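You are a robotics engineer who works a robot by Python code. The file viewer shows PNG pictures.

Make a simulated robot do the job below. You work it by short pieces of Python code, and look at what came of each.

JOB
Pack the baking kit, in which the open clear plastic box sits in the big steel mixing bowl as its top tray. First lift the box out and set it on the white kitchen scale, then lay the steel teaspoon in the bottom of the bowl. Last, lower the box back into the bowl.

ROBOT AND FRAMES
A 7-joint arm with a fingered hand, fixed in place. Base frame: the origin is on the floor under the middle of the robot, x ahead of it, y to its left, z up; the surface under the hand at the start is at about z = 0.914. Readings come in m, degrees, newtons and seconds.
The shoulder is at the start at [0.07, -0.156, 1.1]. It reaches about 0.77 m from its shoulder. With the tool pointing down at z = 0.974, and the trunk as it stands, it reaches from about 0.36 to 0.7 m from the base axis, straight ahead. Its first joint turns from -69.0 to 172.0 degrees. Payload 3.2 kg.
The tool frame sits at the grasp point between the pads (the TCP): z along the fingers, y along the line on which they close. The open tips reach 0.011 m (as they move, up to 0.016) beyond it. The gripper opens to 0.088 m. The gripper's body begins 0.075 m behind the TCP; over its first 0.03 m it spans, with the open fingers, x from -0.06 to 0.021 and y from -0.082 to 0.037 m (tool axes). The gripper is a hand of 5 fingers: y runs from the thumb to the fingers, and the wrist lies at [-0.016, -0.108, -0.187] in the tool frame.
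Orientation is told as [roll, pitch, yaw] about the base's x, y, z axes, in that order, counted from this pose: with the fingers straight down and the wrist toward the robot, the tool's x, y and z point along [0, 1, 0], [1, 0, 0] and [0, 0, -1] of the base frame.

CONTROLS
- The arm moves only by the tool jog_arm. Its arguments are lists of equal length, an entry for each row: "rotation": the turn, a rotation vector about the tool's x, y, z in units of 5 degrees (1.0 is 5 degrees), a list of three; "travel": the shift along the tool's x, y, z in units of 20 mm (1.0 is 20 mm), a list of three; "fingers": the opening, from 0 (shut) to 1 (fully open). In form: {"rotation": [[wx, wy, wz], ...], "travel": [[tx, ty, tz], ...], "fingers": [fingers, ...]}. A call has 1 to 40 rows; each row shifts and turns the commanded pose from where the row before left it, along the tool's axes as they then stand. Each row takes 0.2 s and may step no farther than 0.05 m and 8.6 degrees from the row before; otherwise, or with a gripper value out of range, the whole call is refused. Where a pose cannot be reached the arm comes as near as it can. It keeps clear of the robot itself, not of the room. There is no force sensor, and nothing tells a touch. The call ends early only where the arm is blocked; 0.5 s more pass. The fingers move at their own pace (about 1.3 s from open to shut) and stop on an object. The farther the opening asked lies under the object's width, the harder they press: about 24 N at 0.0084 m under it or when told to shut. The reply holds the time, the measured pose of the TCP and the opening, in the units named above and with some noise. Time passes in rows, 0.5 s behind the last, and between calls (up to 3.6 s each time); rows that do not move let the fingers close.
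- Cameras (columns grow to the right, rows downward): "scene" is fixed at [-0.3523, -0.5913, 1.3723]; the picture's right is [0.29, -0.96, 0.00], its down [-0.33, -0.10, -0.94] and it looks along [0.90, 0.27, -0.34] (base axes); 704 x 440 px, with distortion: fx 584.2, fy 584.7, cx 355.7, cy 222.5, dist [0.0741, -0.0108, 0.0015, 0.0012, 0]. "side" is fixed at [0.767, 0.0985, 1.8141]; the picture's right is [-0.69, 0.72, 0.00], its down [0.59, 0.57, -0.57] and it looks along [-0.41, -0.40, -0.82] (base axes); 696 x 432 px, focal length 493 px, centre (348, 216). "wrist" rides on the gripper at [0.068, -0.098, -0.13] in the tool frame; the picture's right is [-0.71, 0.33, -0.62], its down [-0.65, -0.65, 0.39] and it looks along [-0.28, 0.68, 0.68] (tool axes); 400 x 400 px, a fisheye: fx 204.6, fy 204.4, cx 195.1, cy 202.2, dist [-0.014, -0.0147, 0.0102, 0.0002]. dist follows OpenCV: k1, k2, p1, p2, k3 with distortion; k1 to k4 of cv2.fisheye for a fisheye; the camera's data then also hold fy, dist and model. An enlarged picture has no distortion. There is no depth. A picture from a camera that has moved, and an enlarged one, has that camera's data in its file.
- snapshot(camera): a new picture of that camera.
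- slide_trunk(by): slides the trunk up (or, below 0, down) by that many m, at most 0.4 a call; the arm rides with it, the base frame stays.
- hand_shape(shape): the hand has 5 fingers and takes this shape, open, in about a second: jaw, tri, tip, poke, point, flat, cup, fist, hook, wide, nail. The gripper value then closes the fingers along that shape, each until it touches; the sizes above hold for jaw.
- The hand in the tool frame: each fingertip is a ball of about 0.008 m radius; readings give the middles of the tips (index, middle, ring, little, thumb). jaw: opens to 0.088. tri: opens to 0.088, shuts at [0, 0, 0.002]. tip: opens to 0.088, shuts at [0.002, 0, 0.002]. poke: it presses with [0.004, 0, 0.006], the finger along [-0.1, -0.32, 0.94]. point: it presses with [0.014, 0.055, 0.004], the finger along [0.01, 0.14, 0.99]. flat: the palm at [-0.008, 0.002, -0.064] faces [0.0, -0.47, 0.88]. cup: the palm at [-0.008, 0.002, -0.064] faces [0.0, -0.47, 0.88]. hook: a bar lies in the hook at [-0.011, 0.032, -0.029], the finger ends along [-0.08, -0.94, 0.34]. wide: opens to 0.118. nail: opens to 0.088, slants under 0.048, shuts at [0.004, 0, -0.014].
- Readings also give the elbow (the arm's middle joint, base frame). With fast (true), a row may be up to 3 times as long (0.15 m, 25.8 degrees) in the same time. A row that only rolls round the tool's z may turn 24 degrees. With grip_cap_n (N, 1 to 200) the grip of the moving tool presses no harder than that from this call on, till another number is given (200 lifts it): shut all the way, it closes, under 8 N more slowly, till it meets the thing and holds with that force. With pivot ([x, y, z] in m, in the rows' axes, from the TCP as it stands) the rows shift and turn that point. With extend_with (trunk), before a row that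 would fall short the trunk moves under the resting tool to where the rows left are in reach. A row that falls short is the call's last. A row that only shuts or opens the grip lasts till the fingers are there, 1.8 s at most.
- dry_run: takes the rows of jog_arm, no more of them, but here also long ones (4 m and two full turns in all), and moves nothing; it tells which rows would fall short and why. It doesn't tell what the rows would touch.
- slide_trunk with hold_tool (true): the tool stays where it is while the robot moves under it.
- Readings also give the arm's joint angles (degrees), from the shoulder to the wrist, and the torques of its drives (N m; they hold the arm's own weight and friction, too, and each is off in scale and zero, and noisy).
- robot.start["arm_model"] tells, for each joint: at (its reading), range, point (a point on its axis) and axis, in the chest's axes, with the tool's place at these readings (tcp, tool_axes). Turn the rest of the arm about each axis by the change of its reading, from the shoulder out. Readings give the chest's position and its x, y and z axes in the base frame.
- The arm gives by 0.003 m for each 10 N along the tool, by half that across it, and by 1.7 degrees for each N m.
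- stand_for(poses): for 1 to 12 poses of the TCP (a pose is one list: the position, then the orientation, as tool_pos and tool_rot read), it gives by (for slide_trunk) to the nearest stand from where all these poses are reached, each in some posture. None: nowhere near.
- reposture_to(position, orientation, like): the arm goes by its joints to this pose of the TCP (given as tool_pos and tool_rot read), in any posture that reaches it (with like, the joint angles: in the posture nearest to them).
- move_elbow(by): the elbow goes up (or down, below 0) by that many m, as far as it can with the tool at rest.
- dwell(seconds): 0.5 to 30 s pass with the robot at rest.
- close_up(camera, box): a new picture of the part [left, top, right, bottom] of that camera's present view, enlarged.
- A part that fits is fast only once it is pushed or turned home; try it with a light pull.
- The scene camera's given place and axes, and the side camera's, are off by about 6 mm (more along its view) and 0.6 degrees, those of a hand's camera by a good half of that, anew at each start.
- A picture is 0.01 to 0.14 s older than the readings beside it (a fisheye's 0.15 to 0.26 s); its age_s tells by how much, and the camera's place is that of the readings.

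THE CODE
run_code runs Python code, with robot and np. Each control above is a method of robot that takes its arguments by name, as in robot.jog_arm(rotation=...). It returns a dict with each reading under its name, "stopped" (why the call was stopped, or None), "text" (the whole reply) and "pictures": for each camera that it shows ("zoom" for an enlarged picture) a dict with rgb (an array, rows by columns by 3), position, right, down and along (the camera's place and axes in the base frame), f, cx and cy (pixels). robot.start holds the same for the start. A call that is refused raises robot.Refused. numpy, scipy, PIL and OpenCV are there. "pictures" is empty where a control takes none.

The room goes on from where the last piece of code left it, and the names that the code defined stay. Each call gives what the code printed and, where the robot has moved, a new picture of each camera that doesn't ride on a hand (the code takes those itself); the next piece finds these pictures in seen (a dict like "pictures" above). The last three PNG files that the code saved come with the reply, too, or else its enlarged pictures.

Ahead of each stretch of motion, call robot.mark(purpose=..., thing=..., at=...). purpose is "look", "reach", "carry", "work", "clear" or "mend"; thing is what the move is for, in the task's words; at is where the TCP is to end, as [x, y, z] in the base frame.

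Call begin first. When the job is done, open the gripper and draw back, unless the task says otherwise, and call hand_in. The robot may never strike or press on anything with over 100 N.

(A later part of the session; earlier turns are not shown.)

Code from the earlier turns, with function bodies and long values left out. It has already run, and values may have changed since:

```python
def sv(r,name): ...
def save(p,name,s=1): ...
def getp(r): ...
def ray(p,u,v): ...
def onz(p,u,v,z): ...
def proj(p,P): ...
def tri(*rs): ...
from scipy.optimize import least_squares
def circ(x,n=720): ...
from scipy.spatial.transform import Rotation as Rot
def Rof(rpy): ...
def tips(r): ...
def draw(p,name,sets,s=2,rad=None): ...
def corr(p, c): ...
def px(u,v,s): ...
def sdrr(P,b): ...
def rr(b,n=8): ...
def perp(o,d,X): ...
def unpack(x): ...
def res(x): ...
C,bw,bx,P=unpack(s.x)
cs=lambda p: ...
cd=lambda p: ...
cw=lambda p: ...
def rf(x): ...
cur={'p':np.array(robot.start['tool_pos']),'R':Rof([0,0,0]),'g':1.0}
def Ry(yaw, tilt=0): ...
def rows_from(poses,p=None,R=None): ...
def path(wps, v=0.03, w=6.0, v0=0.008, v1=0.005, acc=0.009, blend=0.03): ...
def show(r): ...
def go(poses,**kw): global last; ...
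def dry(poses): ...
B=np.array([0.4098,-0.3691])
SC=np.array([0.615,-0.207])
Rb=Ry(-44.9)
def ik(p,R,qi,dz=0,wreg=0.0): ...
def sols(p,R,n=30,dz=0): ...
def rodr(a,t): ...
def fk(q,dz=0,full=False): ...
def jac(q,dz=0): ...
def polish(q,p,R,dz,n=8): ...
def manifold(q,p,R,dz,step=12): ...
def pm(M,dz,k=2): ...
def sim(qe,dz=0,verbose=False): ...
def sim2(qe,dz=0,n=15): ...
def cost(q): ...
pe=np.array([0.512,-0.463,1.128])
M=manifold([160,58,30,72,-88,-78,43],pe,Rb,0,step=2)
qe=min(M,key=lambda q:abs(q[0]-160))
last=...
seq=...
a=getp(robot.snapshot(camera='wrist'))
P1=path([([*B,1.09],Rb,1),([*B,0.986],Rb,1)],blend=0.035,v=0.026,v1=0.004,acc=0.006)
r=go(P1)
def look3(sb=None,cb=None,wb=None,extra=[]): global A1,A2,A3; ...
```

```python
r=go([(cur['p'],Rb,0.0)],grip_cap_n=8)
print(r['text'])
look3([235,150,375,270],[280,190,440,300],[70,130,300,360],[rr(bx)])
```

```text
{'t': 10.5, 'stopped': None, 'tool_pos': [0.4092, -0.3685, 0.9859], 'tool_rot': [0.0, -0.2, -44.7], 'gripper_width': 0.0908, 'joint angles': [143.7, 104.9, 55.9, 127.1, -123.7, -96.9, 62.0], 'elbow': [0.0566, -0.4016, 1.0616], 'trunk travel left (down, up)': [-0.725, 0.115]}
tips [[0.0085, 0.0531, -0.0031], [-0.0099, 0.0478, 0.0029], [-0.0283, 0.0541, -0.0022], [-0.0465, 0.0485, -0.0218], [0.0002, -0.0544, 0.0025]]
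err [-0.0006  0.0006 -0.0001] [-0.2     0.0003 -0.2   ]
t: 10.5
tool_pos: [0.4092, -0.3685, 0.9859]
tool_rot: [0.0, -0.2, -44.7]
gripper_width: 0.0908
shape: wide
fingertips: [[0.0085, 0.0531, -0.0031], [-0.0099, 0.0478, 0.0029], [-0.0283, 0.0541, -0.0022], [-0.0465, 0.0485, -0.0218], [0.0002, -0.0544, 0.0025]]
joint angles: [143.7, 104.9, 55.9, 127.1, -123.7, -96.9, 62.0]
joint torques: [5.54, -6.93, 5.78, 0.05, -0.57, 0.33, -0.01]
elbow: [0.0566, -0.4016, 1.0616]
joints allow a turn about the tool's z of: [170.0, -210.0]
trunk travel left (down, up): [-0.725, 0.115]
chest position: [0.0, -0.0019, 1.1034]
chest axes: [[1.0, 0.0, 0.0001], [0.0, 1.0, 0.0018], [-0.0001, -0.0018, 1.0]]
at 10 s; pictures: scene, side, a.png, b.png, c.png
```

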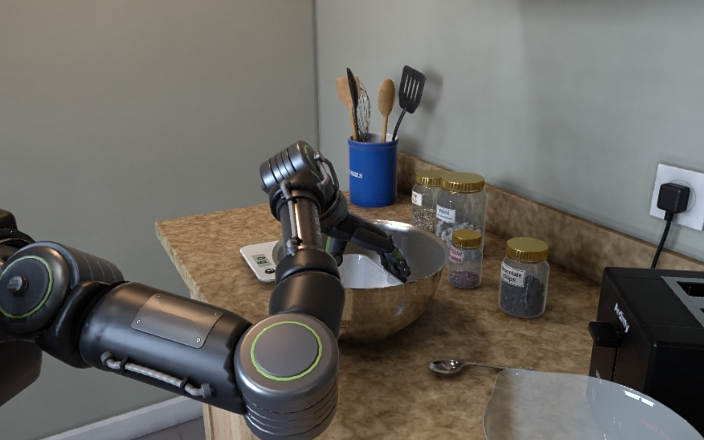

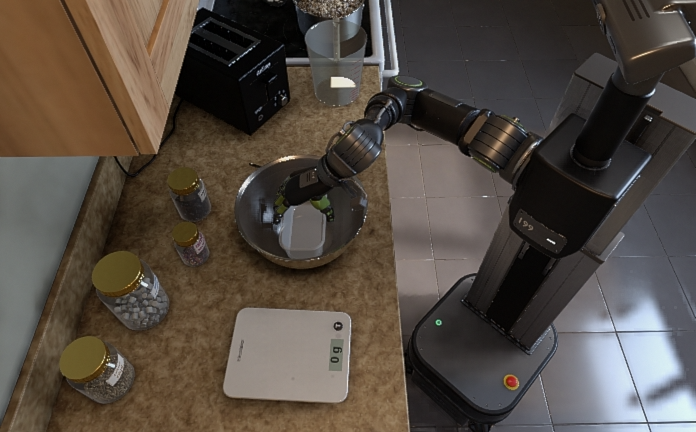

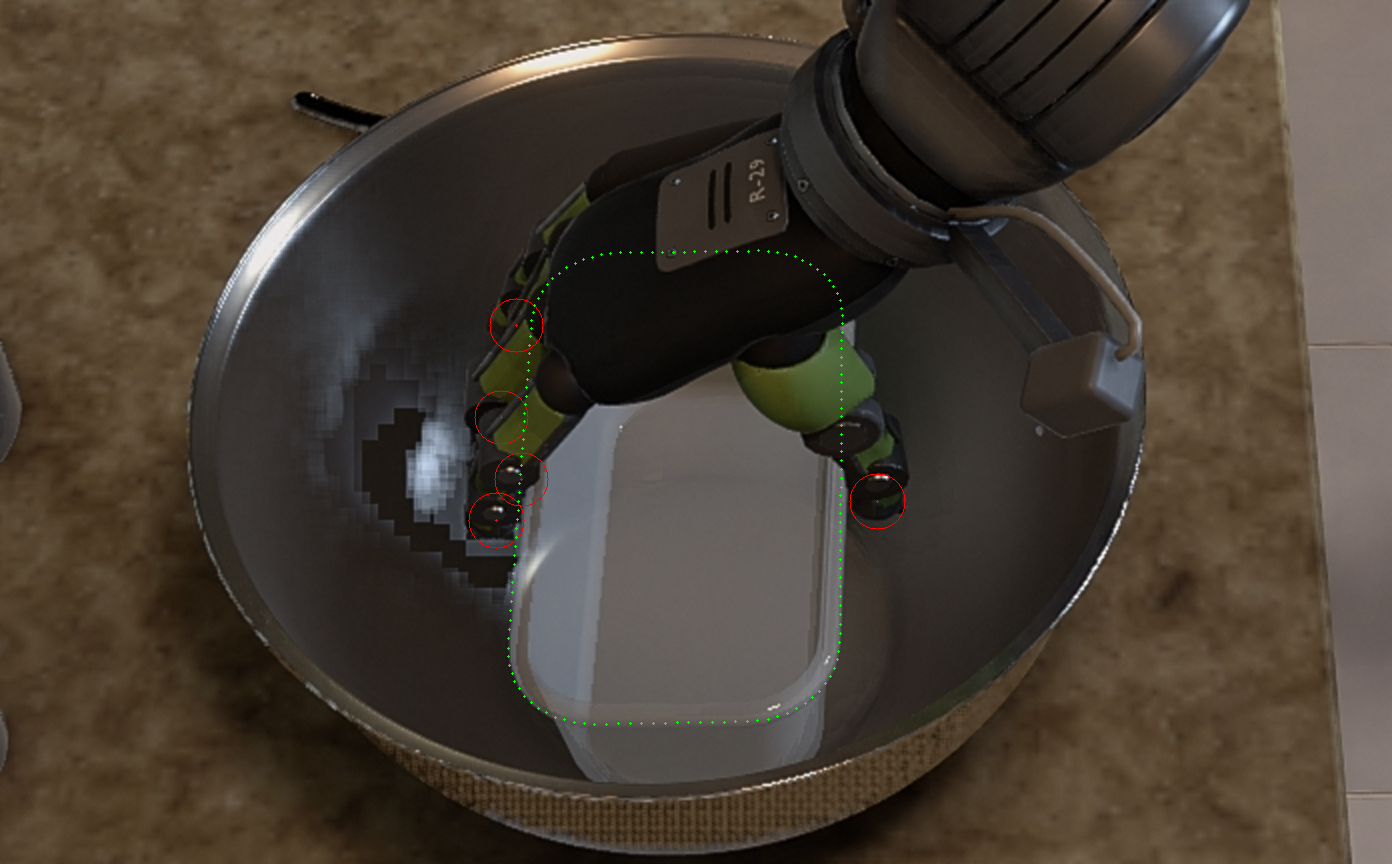

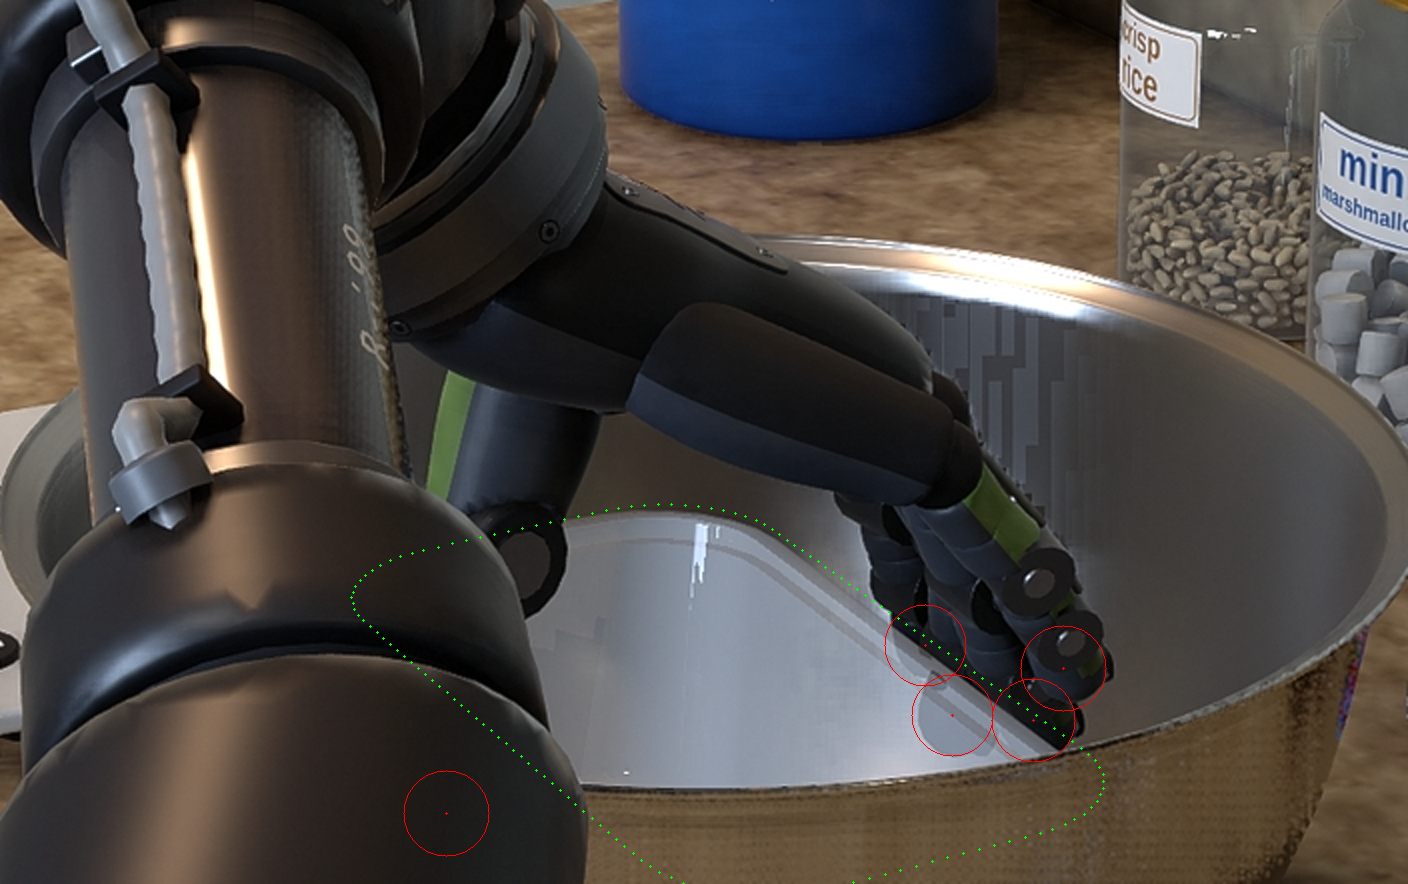

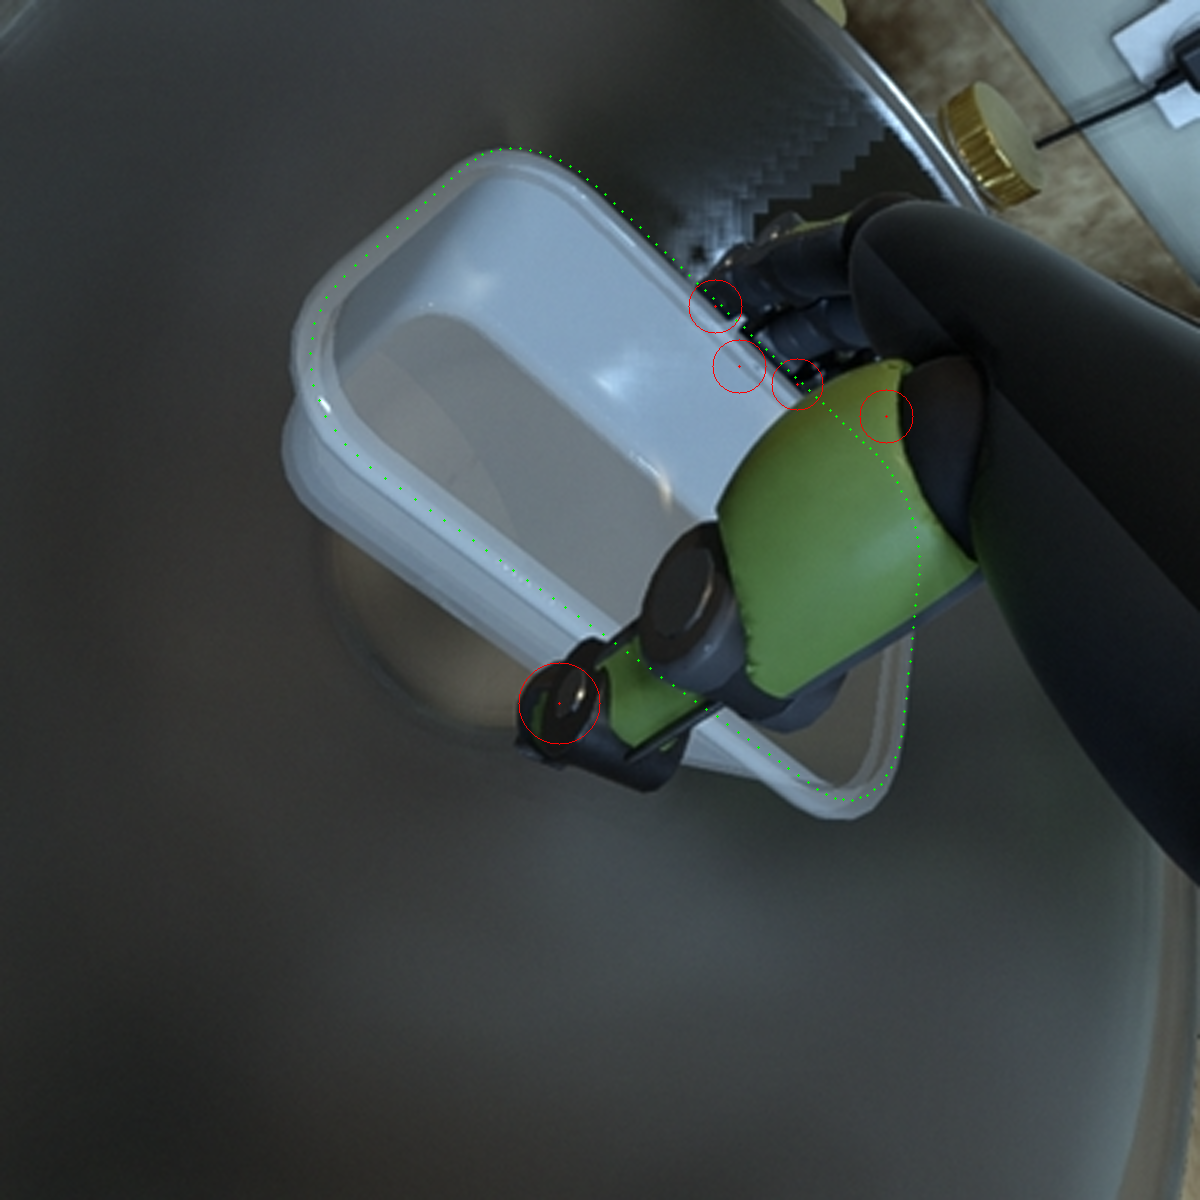

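```python
robot.mark(purpose='carry',thing='open clear plastic box',at=[0.615,-0.207,0.979])
r=go(path([([*B,1.108],Rb,0)],v=0.022,v0=0.004,acc=0.005,v1=0.008))
b2=bx.copy(); b2[2]+=1.108-0.986
look3([215,110,375,270],[280,130,460,300],[70,130,300,360],[rr(b2)])
```

```text
{'t': 12.7, 'stopped': None, 'tool_pos': [0.4098, -0.3706, 1.1091], 'tool_rot': [0.0, -0.3, -44.7], 'gripper_width': 0.0827, 'joint angles': [152.4, 89.4, 64.9, 114.3, -109.9, -108.0, 57.9], 'elbow': [0.0939, -0.4041, 1.1211], 'trunk travel left (down, up)': [-0.725, 0.115]}
tips [[0.0089, 0.0516, -0.0027], [-0.0103, 0.0473, 0.0026], [-0.0277, 0.0517, -0.0008], [-0.0465, 0.0485, -0.0218], [-0.0004, -0.0522, 0.0006]]
err [ 0.     -0.0015  0.0011] [-0.3     0.0005 -0.2   ]
at 13 s; pictures: scene, side, a.png, b.png, c.png
```

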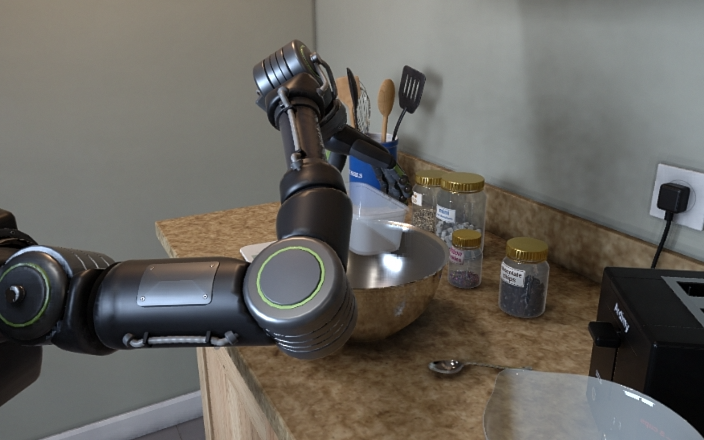

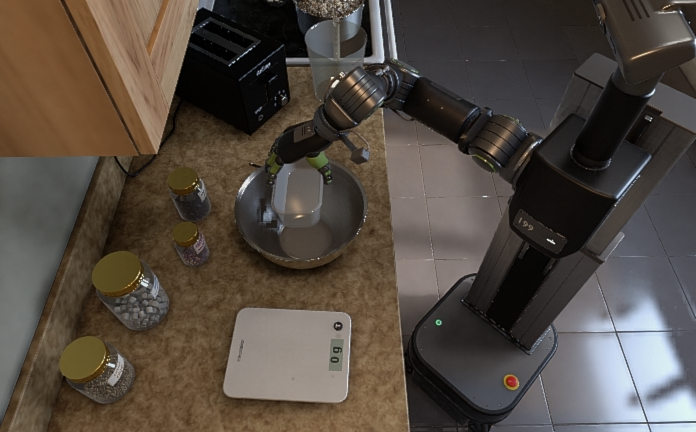

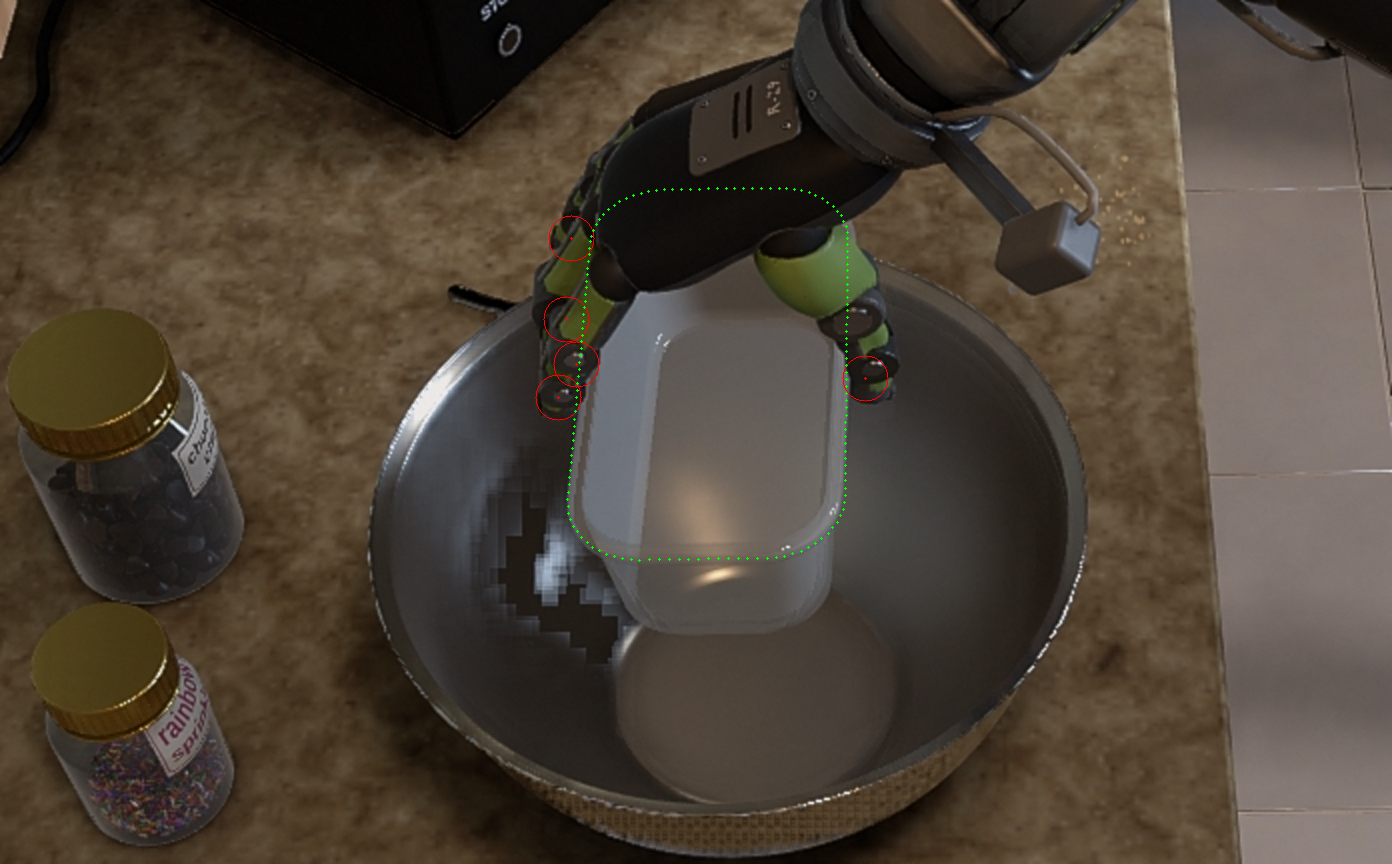

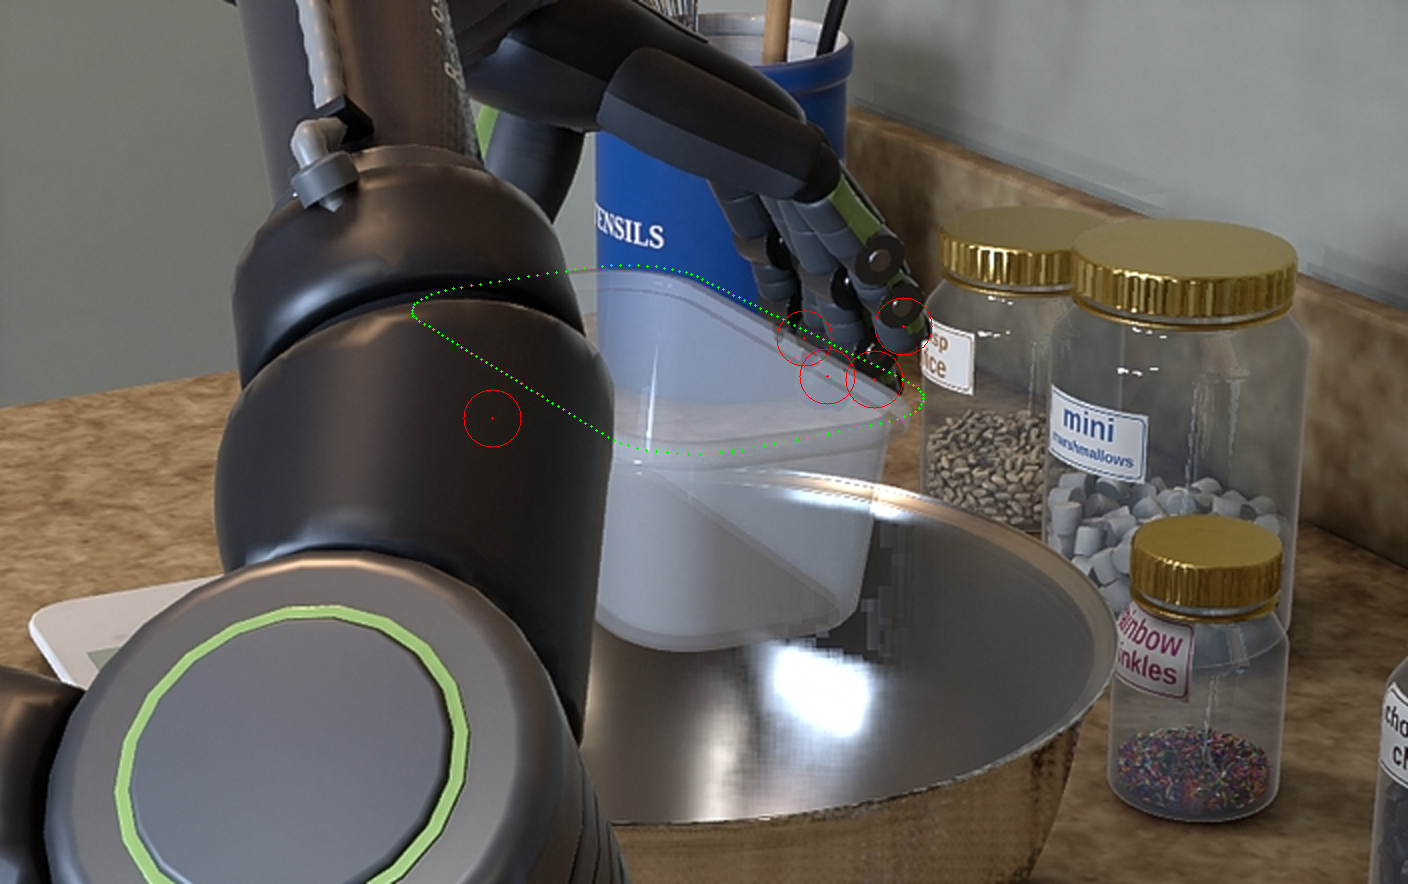

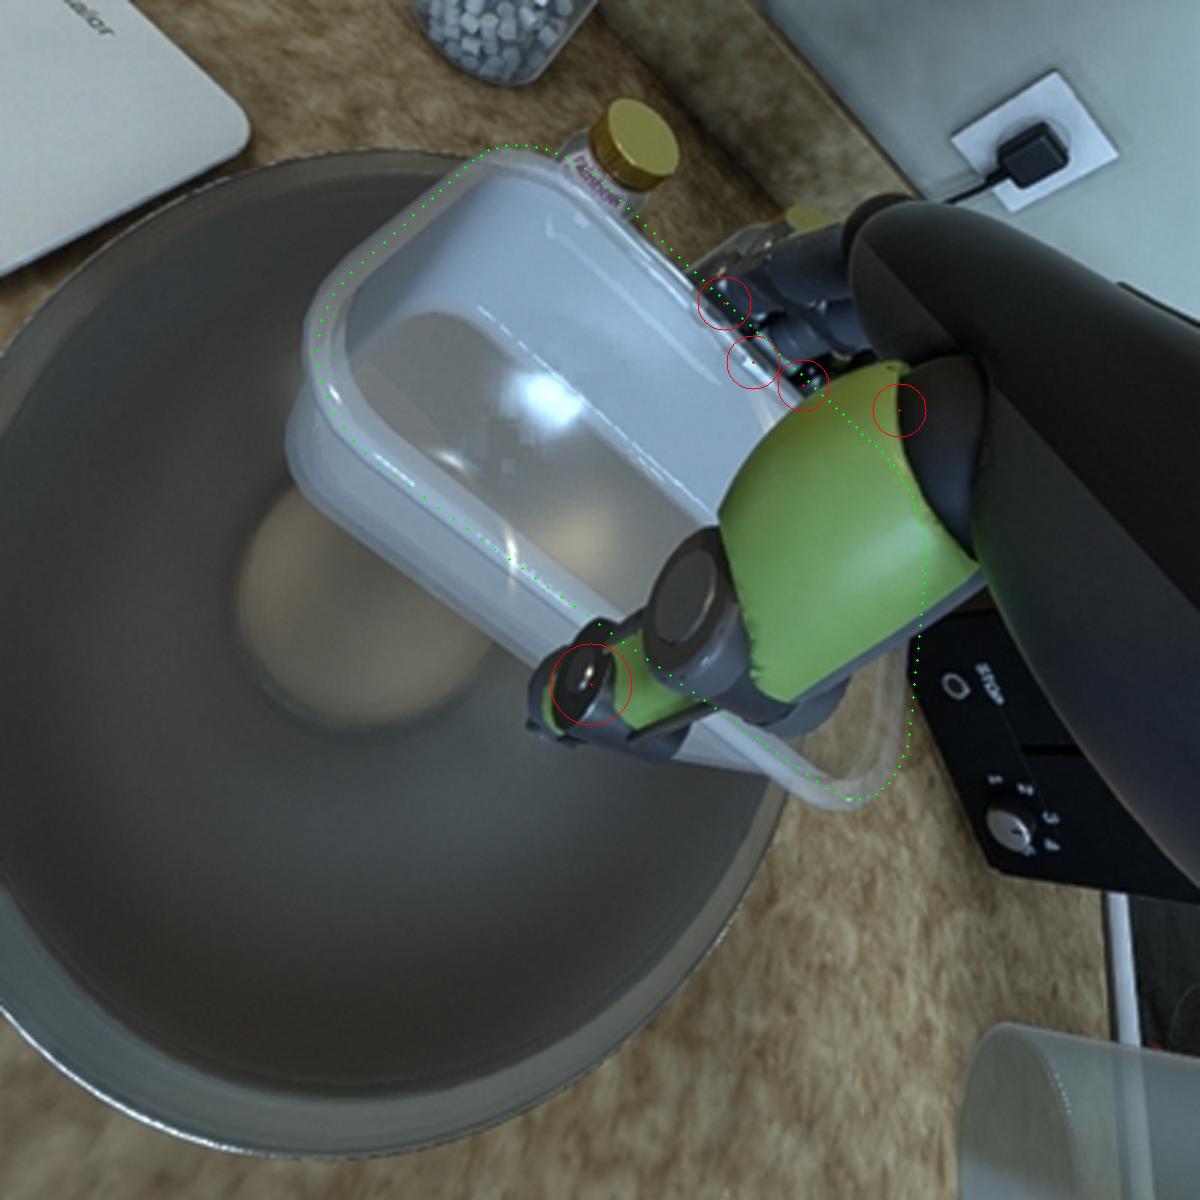

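```python
rimL=rr([0,0,0,0,bx[4],bx[5],bx[6]],12)
def dens(P,k=4): return np.concatenate([np.linspace(P[i],P[(i+1)%len(P)],k,endpoint=False) for i in range(len(P))])
def boxpts(x,L):  # x: centre(3), rotvec in box axes
    R=Rot.from_euler('z',bx[3]).as_matrix()@Rot.from_rotvec(x[3:6]).as_matrix(); return x[:3]+L@R.T
def dcurve(p,uv,P):
    o,d=ray(p,*uv); V=P-o; V=V-np.outer(V@d,d); i=np.argmin((V**2).sum(1)); t=V[(i+1)%len(V)]-V[i-1]; t/=np.linalg.norm(t)+1e-12
    n=np.cross(d,t); return V[i]@n
def fitbox(obs,x0,obsf=[],obsb=[]):
    RL=dens(rimL); FL=dens(rr([0,0,-0.055,0,0.1398,0.063,0.019],12))
    def f(x):
        P=boxpts(x,RL); F=boxpts(x,FL)
        return np.r_[[dcurve(p,uv,P) for p,uv in obs],[dcurve(p,uv,F) for p,uv in obsf]]
    s=least_squares(f,x0,x_scale=[.001]*3+[.01]*3,diff_step=None); print('res',np.round(s.fun*1000,1)); return s.x
obs=[(cd(A1),px(*a,2)) for a in [(574,480),(572,515),(590,545),(640,560),(720,561),(790,557),(830,535),(846,490),(850,400),(582,400)]]
obs+=[(cs(A2),px(*a,2)) for a in [(570,274),(630,270),(690,282),(780,335),(890,393),(912,410)]]
obs+=[(cw(A3),px(*a,3)) for a in [(520,150),(460,178),(380,240),(320,295),(304,345),(600,200),(680,272),(850,810),(900,760),(910,680)]]
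obsf=[(cd(A1),px(*a,2)) for a in [(660,350),(690,326),(760,320),(645,500)]]+[(cw(A3),px(*a,3)) for a in [(380,330),(440,311),(480,325),(600,420),(700,515)]]
xb=fitbox(obs,np.r_[B,1.119,0,0,0],obsf); print(xb[:3],np.degrees(xb[3:]),'rel to tcp',xb[:3]-last['tool_pos'])
botL=rr([0,0,-0.057,0,0.142,0.066,0.02],12)
draw(cd(A1),'a.png',[boxpts(xb,rimL),boxpts(xb,botL)]); draw(cs(A2),'b.png',[boxpts(xb,rimL),boxpts(xb,botL)]); draw(cw(A3),'c.png',[boxpts(xb,rimL),boxpts(xb,botL)],s=3)
print(boxpts(xb,botL)[:,2].min(),boxpts(xb,botL)[:,2].max())
```

```text
res [-0.1 -0.   0.3  0.8 -0.1 -0.1 -0.2  0.6  0.2 -0.3  0.2 -0.3 -0.3  0.8  0.4  0.2 -0.2  1.1  0.1 -0.5 -0.8  0.9 -0.4  0.3 -0.4 -0.7 -0.3  0.2  0.1
 -0.2 -1.4  0.8  0.4 -1.6  0.5]
[ 0.4088 -0.3673  1.1176] [ 2.164  -0.5188 -0.93  ] rel to tcp [-0.001   0.0033  0.0085]
1.0589765916206118 1.062402810089792
at 13 s; pictures: a.png, b.png, c.png
```

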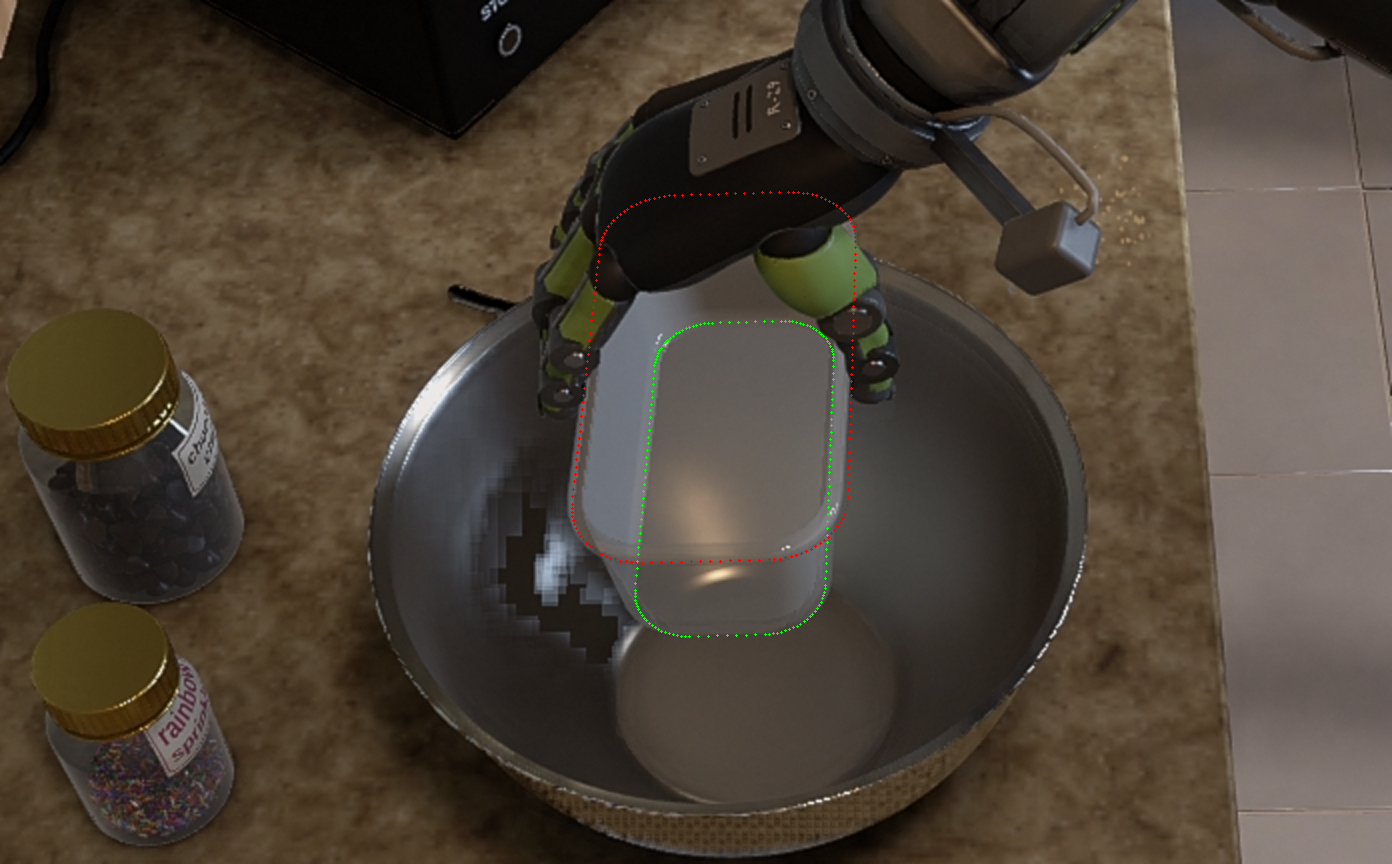

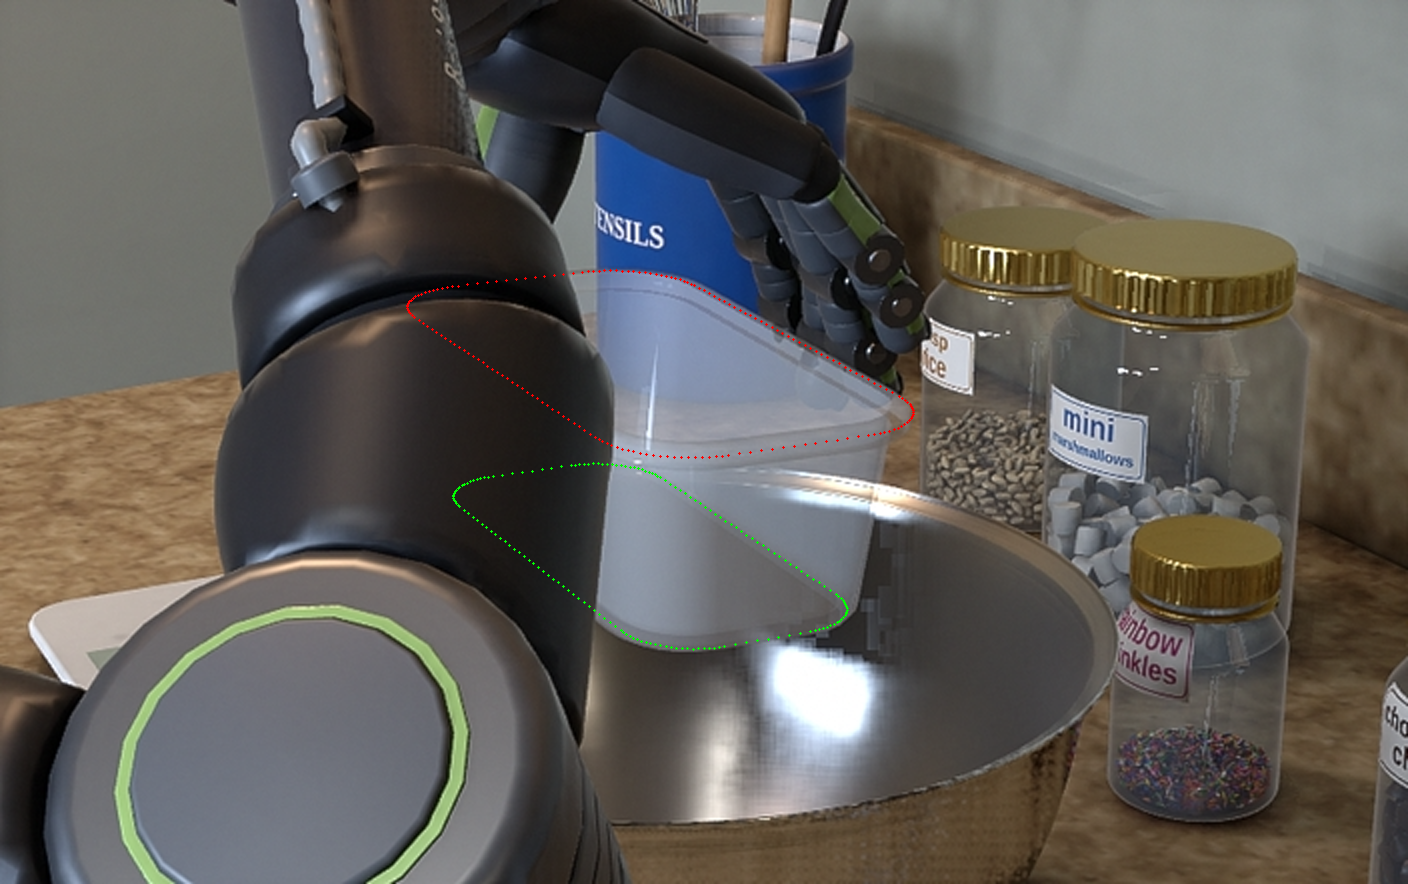

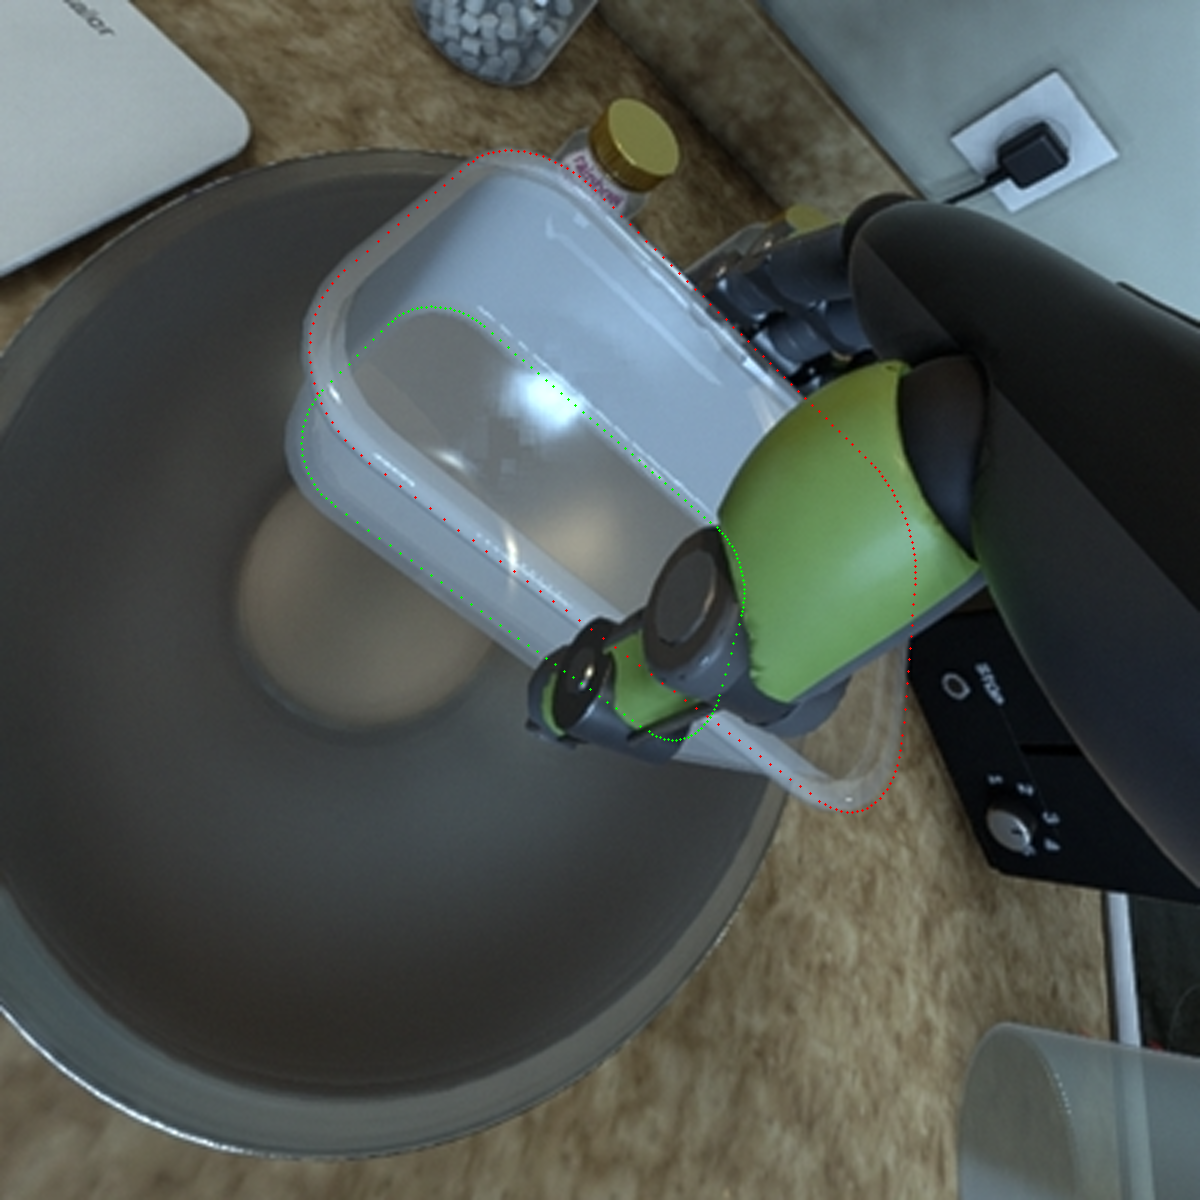

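```python
def track(q,poses,sub=2,W=None):
    q=np.array(q,float); out=[]
    for P,Q,g in poses:
        q,e=polish(q,np.array(P),Q,0,10); out.append(q)
    return out
qs=track([161.4,60.0,30.3,72.4,-90.0,-78.4,42.4],P1); print('model of last reach',qs[-1].round(),fk(qs[-1],0,True)[2][3])
qs=track([143.7,104.9,55.9,127.1,-123.7,-96.9,62.0],[([*B,z],Rb,0) for z in np.linspace(0.99,1.108,10)]); print('model of lift',qs[-1].round(),fk(qs[-1],0,True)[2][3])
SC=np.array([0.612,-0.203]); Rp=Ry(-44.9,-2)
P2=path([([*SC,1.105],Rp,0),([*SC,0.99],Rp,0)],blend=0.035,v=0.03,v1=0.005,acc=0.007)
for p_,q in zip(P2,track(last['joint angles'],P2)): print(p_[0],q.round(),fk(q,0,True)[2][3].round(3))
```

```text
model of last reach [ 178.  119.   30.  127. -137. -109.   52.] [ 0.0907 -0.3813  0.9915]
model of lift [ 153.   89.   65.  114. -110. -108.   58.] [ 0.0941 -0.4047  1.1207]
[ 0.4155 -0.3644  1.1079] [ 152.   88.   65.  113. -109. -107.   59.] [ 0.097 -0.404  1.126]
[ 0.4263 -0.3556  1.1078] [ 151.   85.   64.  112. -108. -106.   61.] [ 0.104 -0.402  1.136]
[ 0.4421 -0.3426  1.1075] [ 150.   80.   63.  110. -107. -104.   64.] [ 0.114 -0.397  1.15 ]
[ 0.4628 -0.3255  1.1072] [ 147.   75.   62.  107. -105. -101.   67.] [ 0.129 -0.39   1.168]
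[ 0.4844 -0.3079  1.1069] [ 145.   69.   62.  104. -103.  -98.   70.] [ 0.146 -0.379  1.185]
[ 0.5059 -0.2902  1.1066] [ 142.   63.   62.   99. -102.  -96.   72.] [ 0.164 -0.366  1.2  ]
[ 0.5274 -0.2725  1.1063] [ 140.   57.   62.   95. -101.  -94.   74.] [ 0.182 -0.35   1.211]
[ 0.5489 -0.2549  1.1059] [ 137.   51.   63.   89. -100.  -92.   75.] [ 0.201 -0.332  1.22 ]
[ 0.5704 -0.2372  1.1056] [134.  44.  63.  83. -99. -90.  75.] [ 0.219 -0.313  1.226]
[ 0.5913 -0.22    1.1045] [131.  38.  64.  76. -98. -89.  75.] [ 0.236 -0.291  1.228]
[ 0.6056 -0.2083  1.095 ] [129.  35.  64.  73. -98. -88.  75.] [ 0.248 -0.278  1.226]
[ 0.6117 -0.2032  1.075 ] [127.  34.  63.  73. -99. -86.  77.] [ 0.253 -0.276  1.22 ]
[ 0.612  -0.203   1.0475] [ 125.   36.   62.   76. -100.  -84.   81.] [ 0.255 -0.282  1.212]
[ 0.612  -0.203   1.0234] [ 123.   37.   61.   79. -102.  -82.   83.] [ 0.256 -0.285  1.205]
[ 0.612  -0.203   1.0058] [ 122.   37.   60.   80. -103.  -80.   85.] [ 0.258 -0.287  1.2  ]
[ 0.612  -0.203   0.9946] [ 121.   37.   59.   81. -103.  -79.   86.] [ 0.259 -0.288  1.197]
[ 0.612 -0.203  0.99 ] [ 121.   38.   59.   81. -104.  -79.   87.] [ 0.259 -0.289  1.195]
at 13 s; pictures: none, as the robot has not moved
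```

```python
robot.mark(purpose='carry',thing='open clear plastic box',at=[0.612,-0.203,0.981])
P2=path([([*SC,1.105],Rp,0),([*SC,0.981],Rp,0)],blend=0.035,v=0.03,v1=0.003,acc=0.006)
r=go(P2)
b3=bx.copy(); b3[:2]=SC; b3[2]=0.932+0.058
look3([205,270,385,415],[230,170,400,300],[40,110,300,370],[rr(b3)])
```

```text
{'t': 16.8, 'stopped': None, 'tool_pos': [0.6121, -0.2019, 0.9821], 'tool_rot': [-0.1, -1.9, -45.1], 'gripper_width': 0.0837, 'joint angles': [119.2, 37.6, 59.5, 81.5, -105.0, -78.9, 87.8], 'elbow': [0.2625, -0.288, 1.1925], 'trunk travel left (down, up)': [-0.725, 0.115]}
tips [[0.0089, 0.0516, -0.0027], [-0.0098, 0.0469, 0.0039], [-0.0277, 0.0517, -0.0008], [-0.0465, 0.0485, -0.0218], [-0.0002, -0.0529, 0.0019]]
err [0.0001 0.0011 0.0011] [ 0.1002 -0.1068  0.1998]
at 17 s; pictures: scene, side, a.png, b.png, c.png
```

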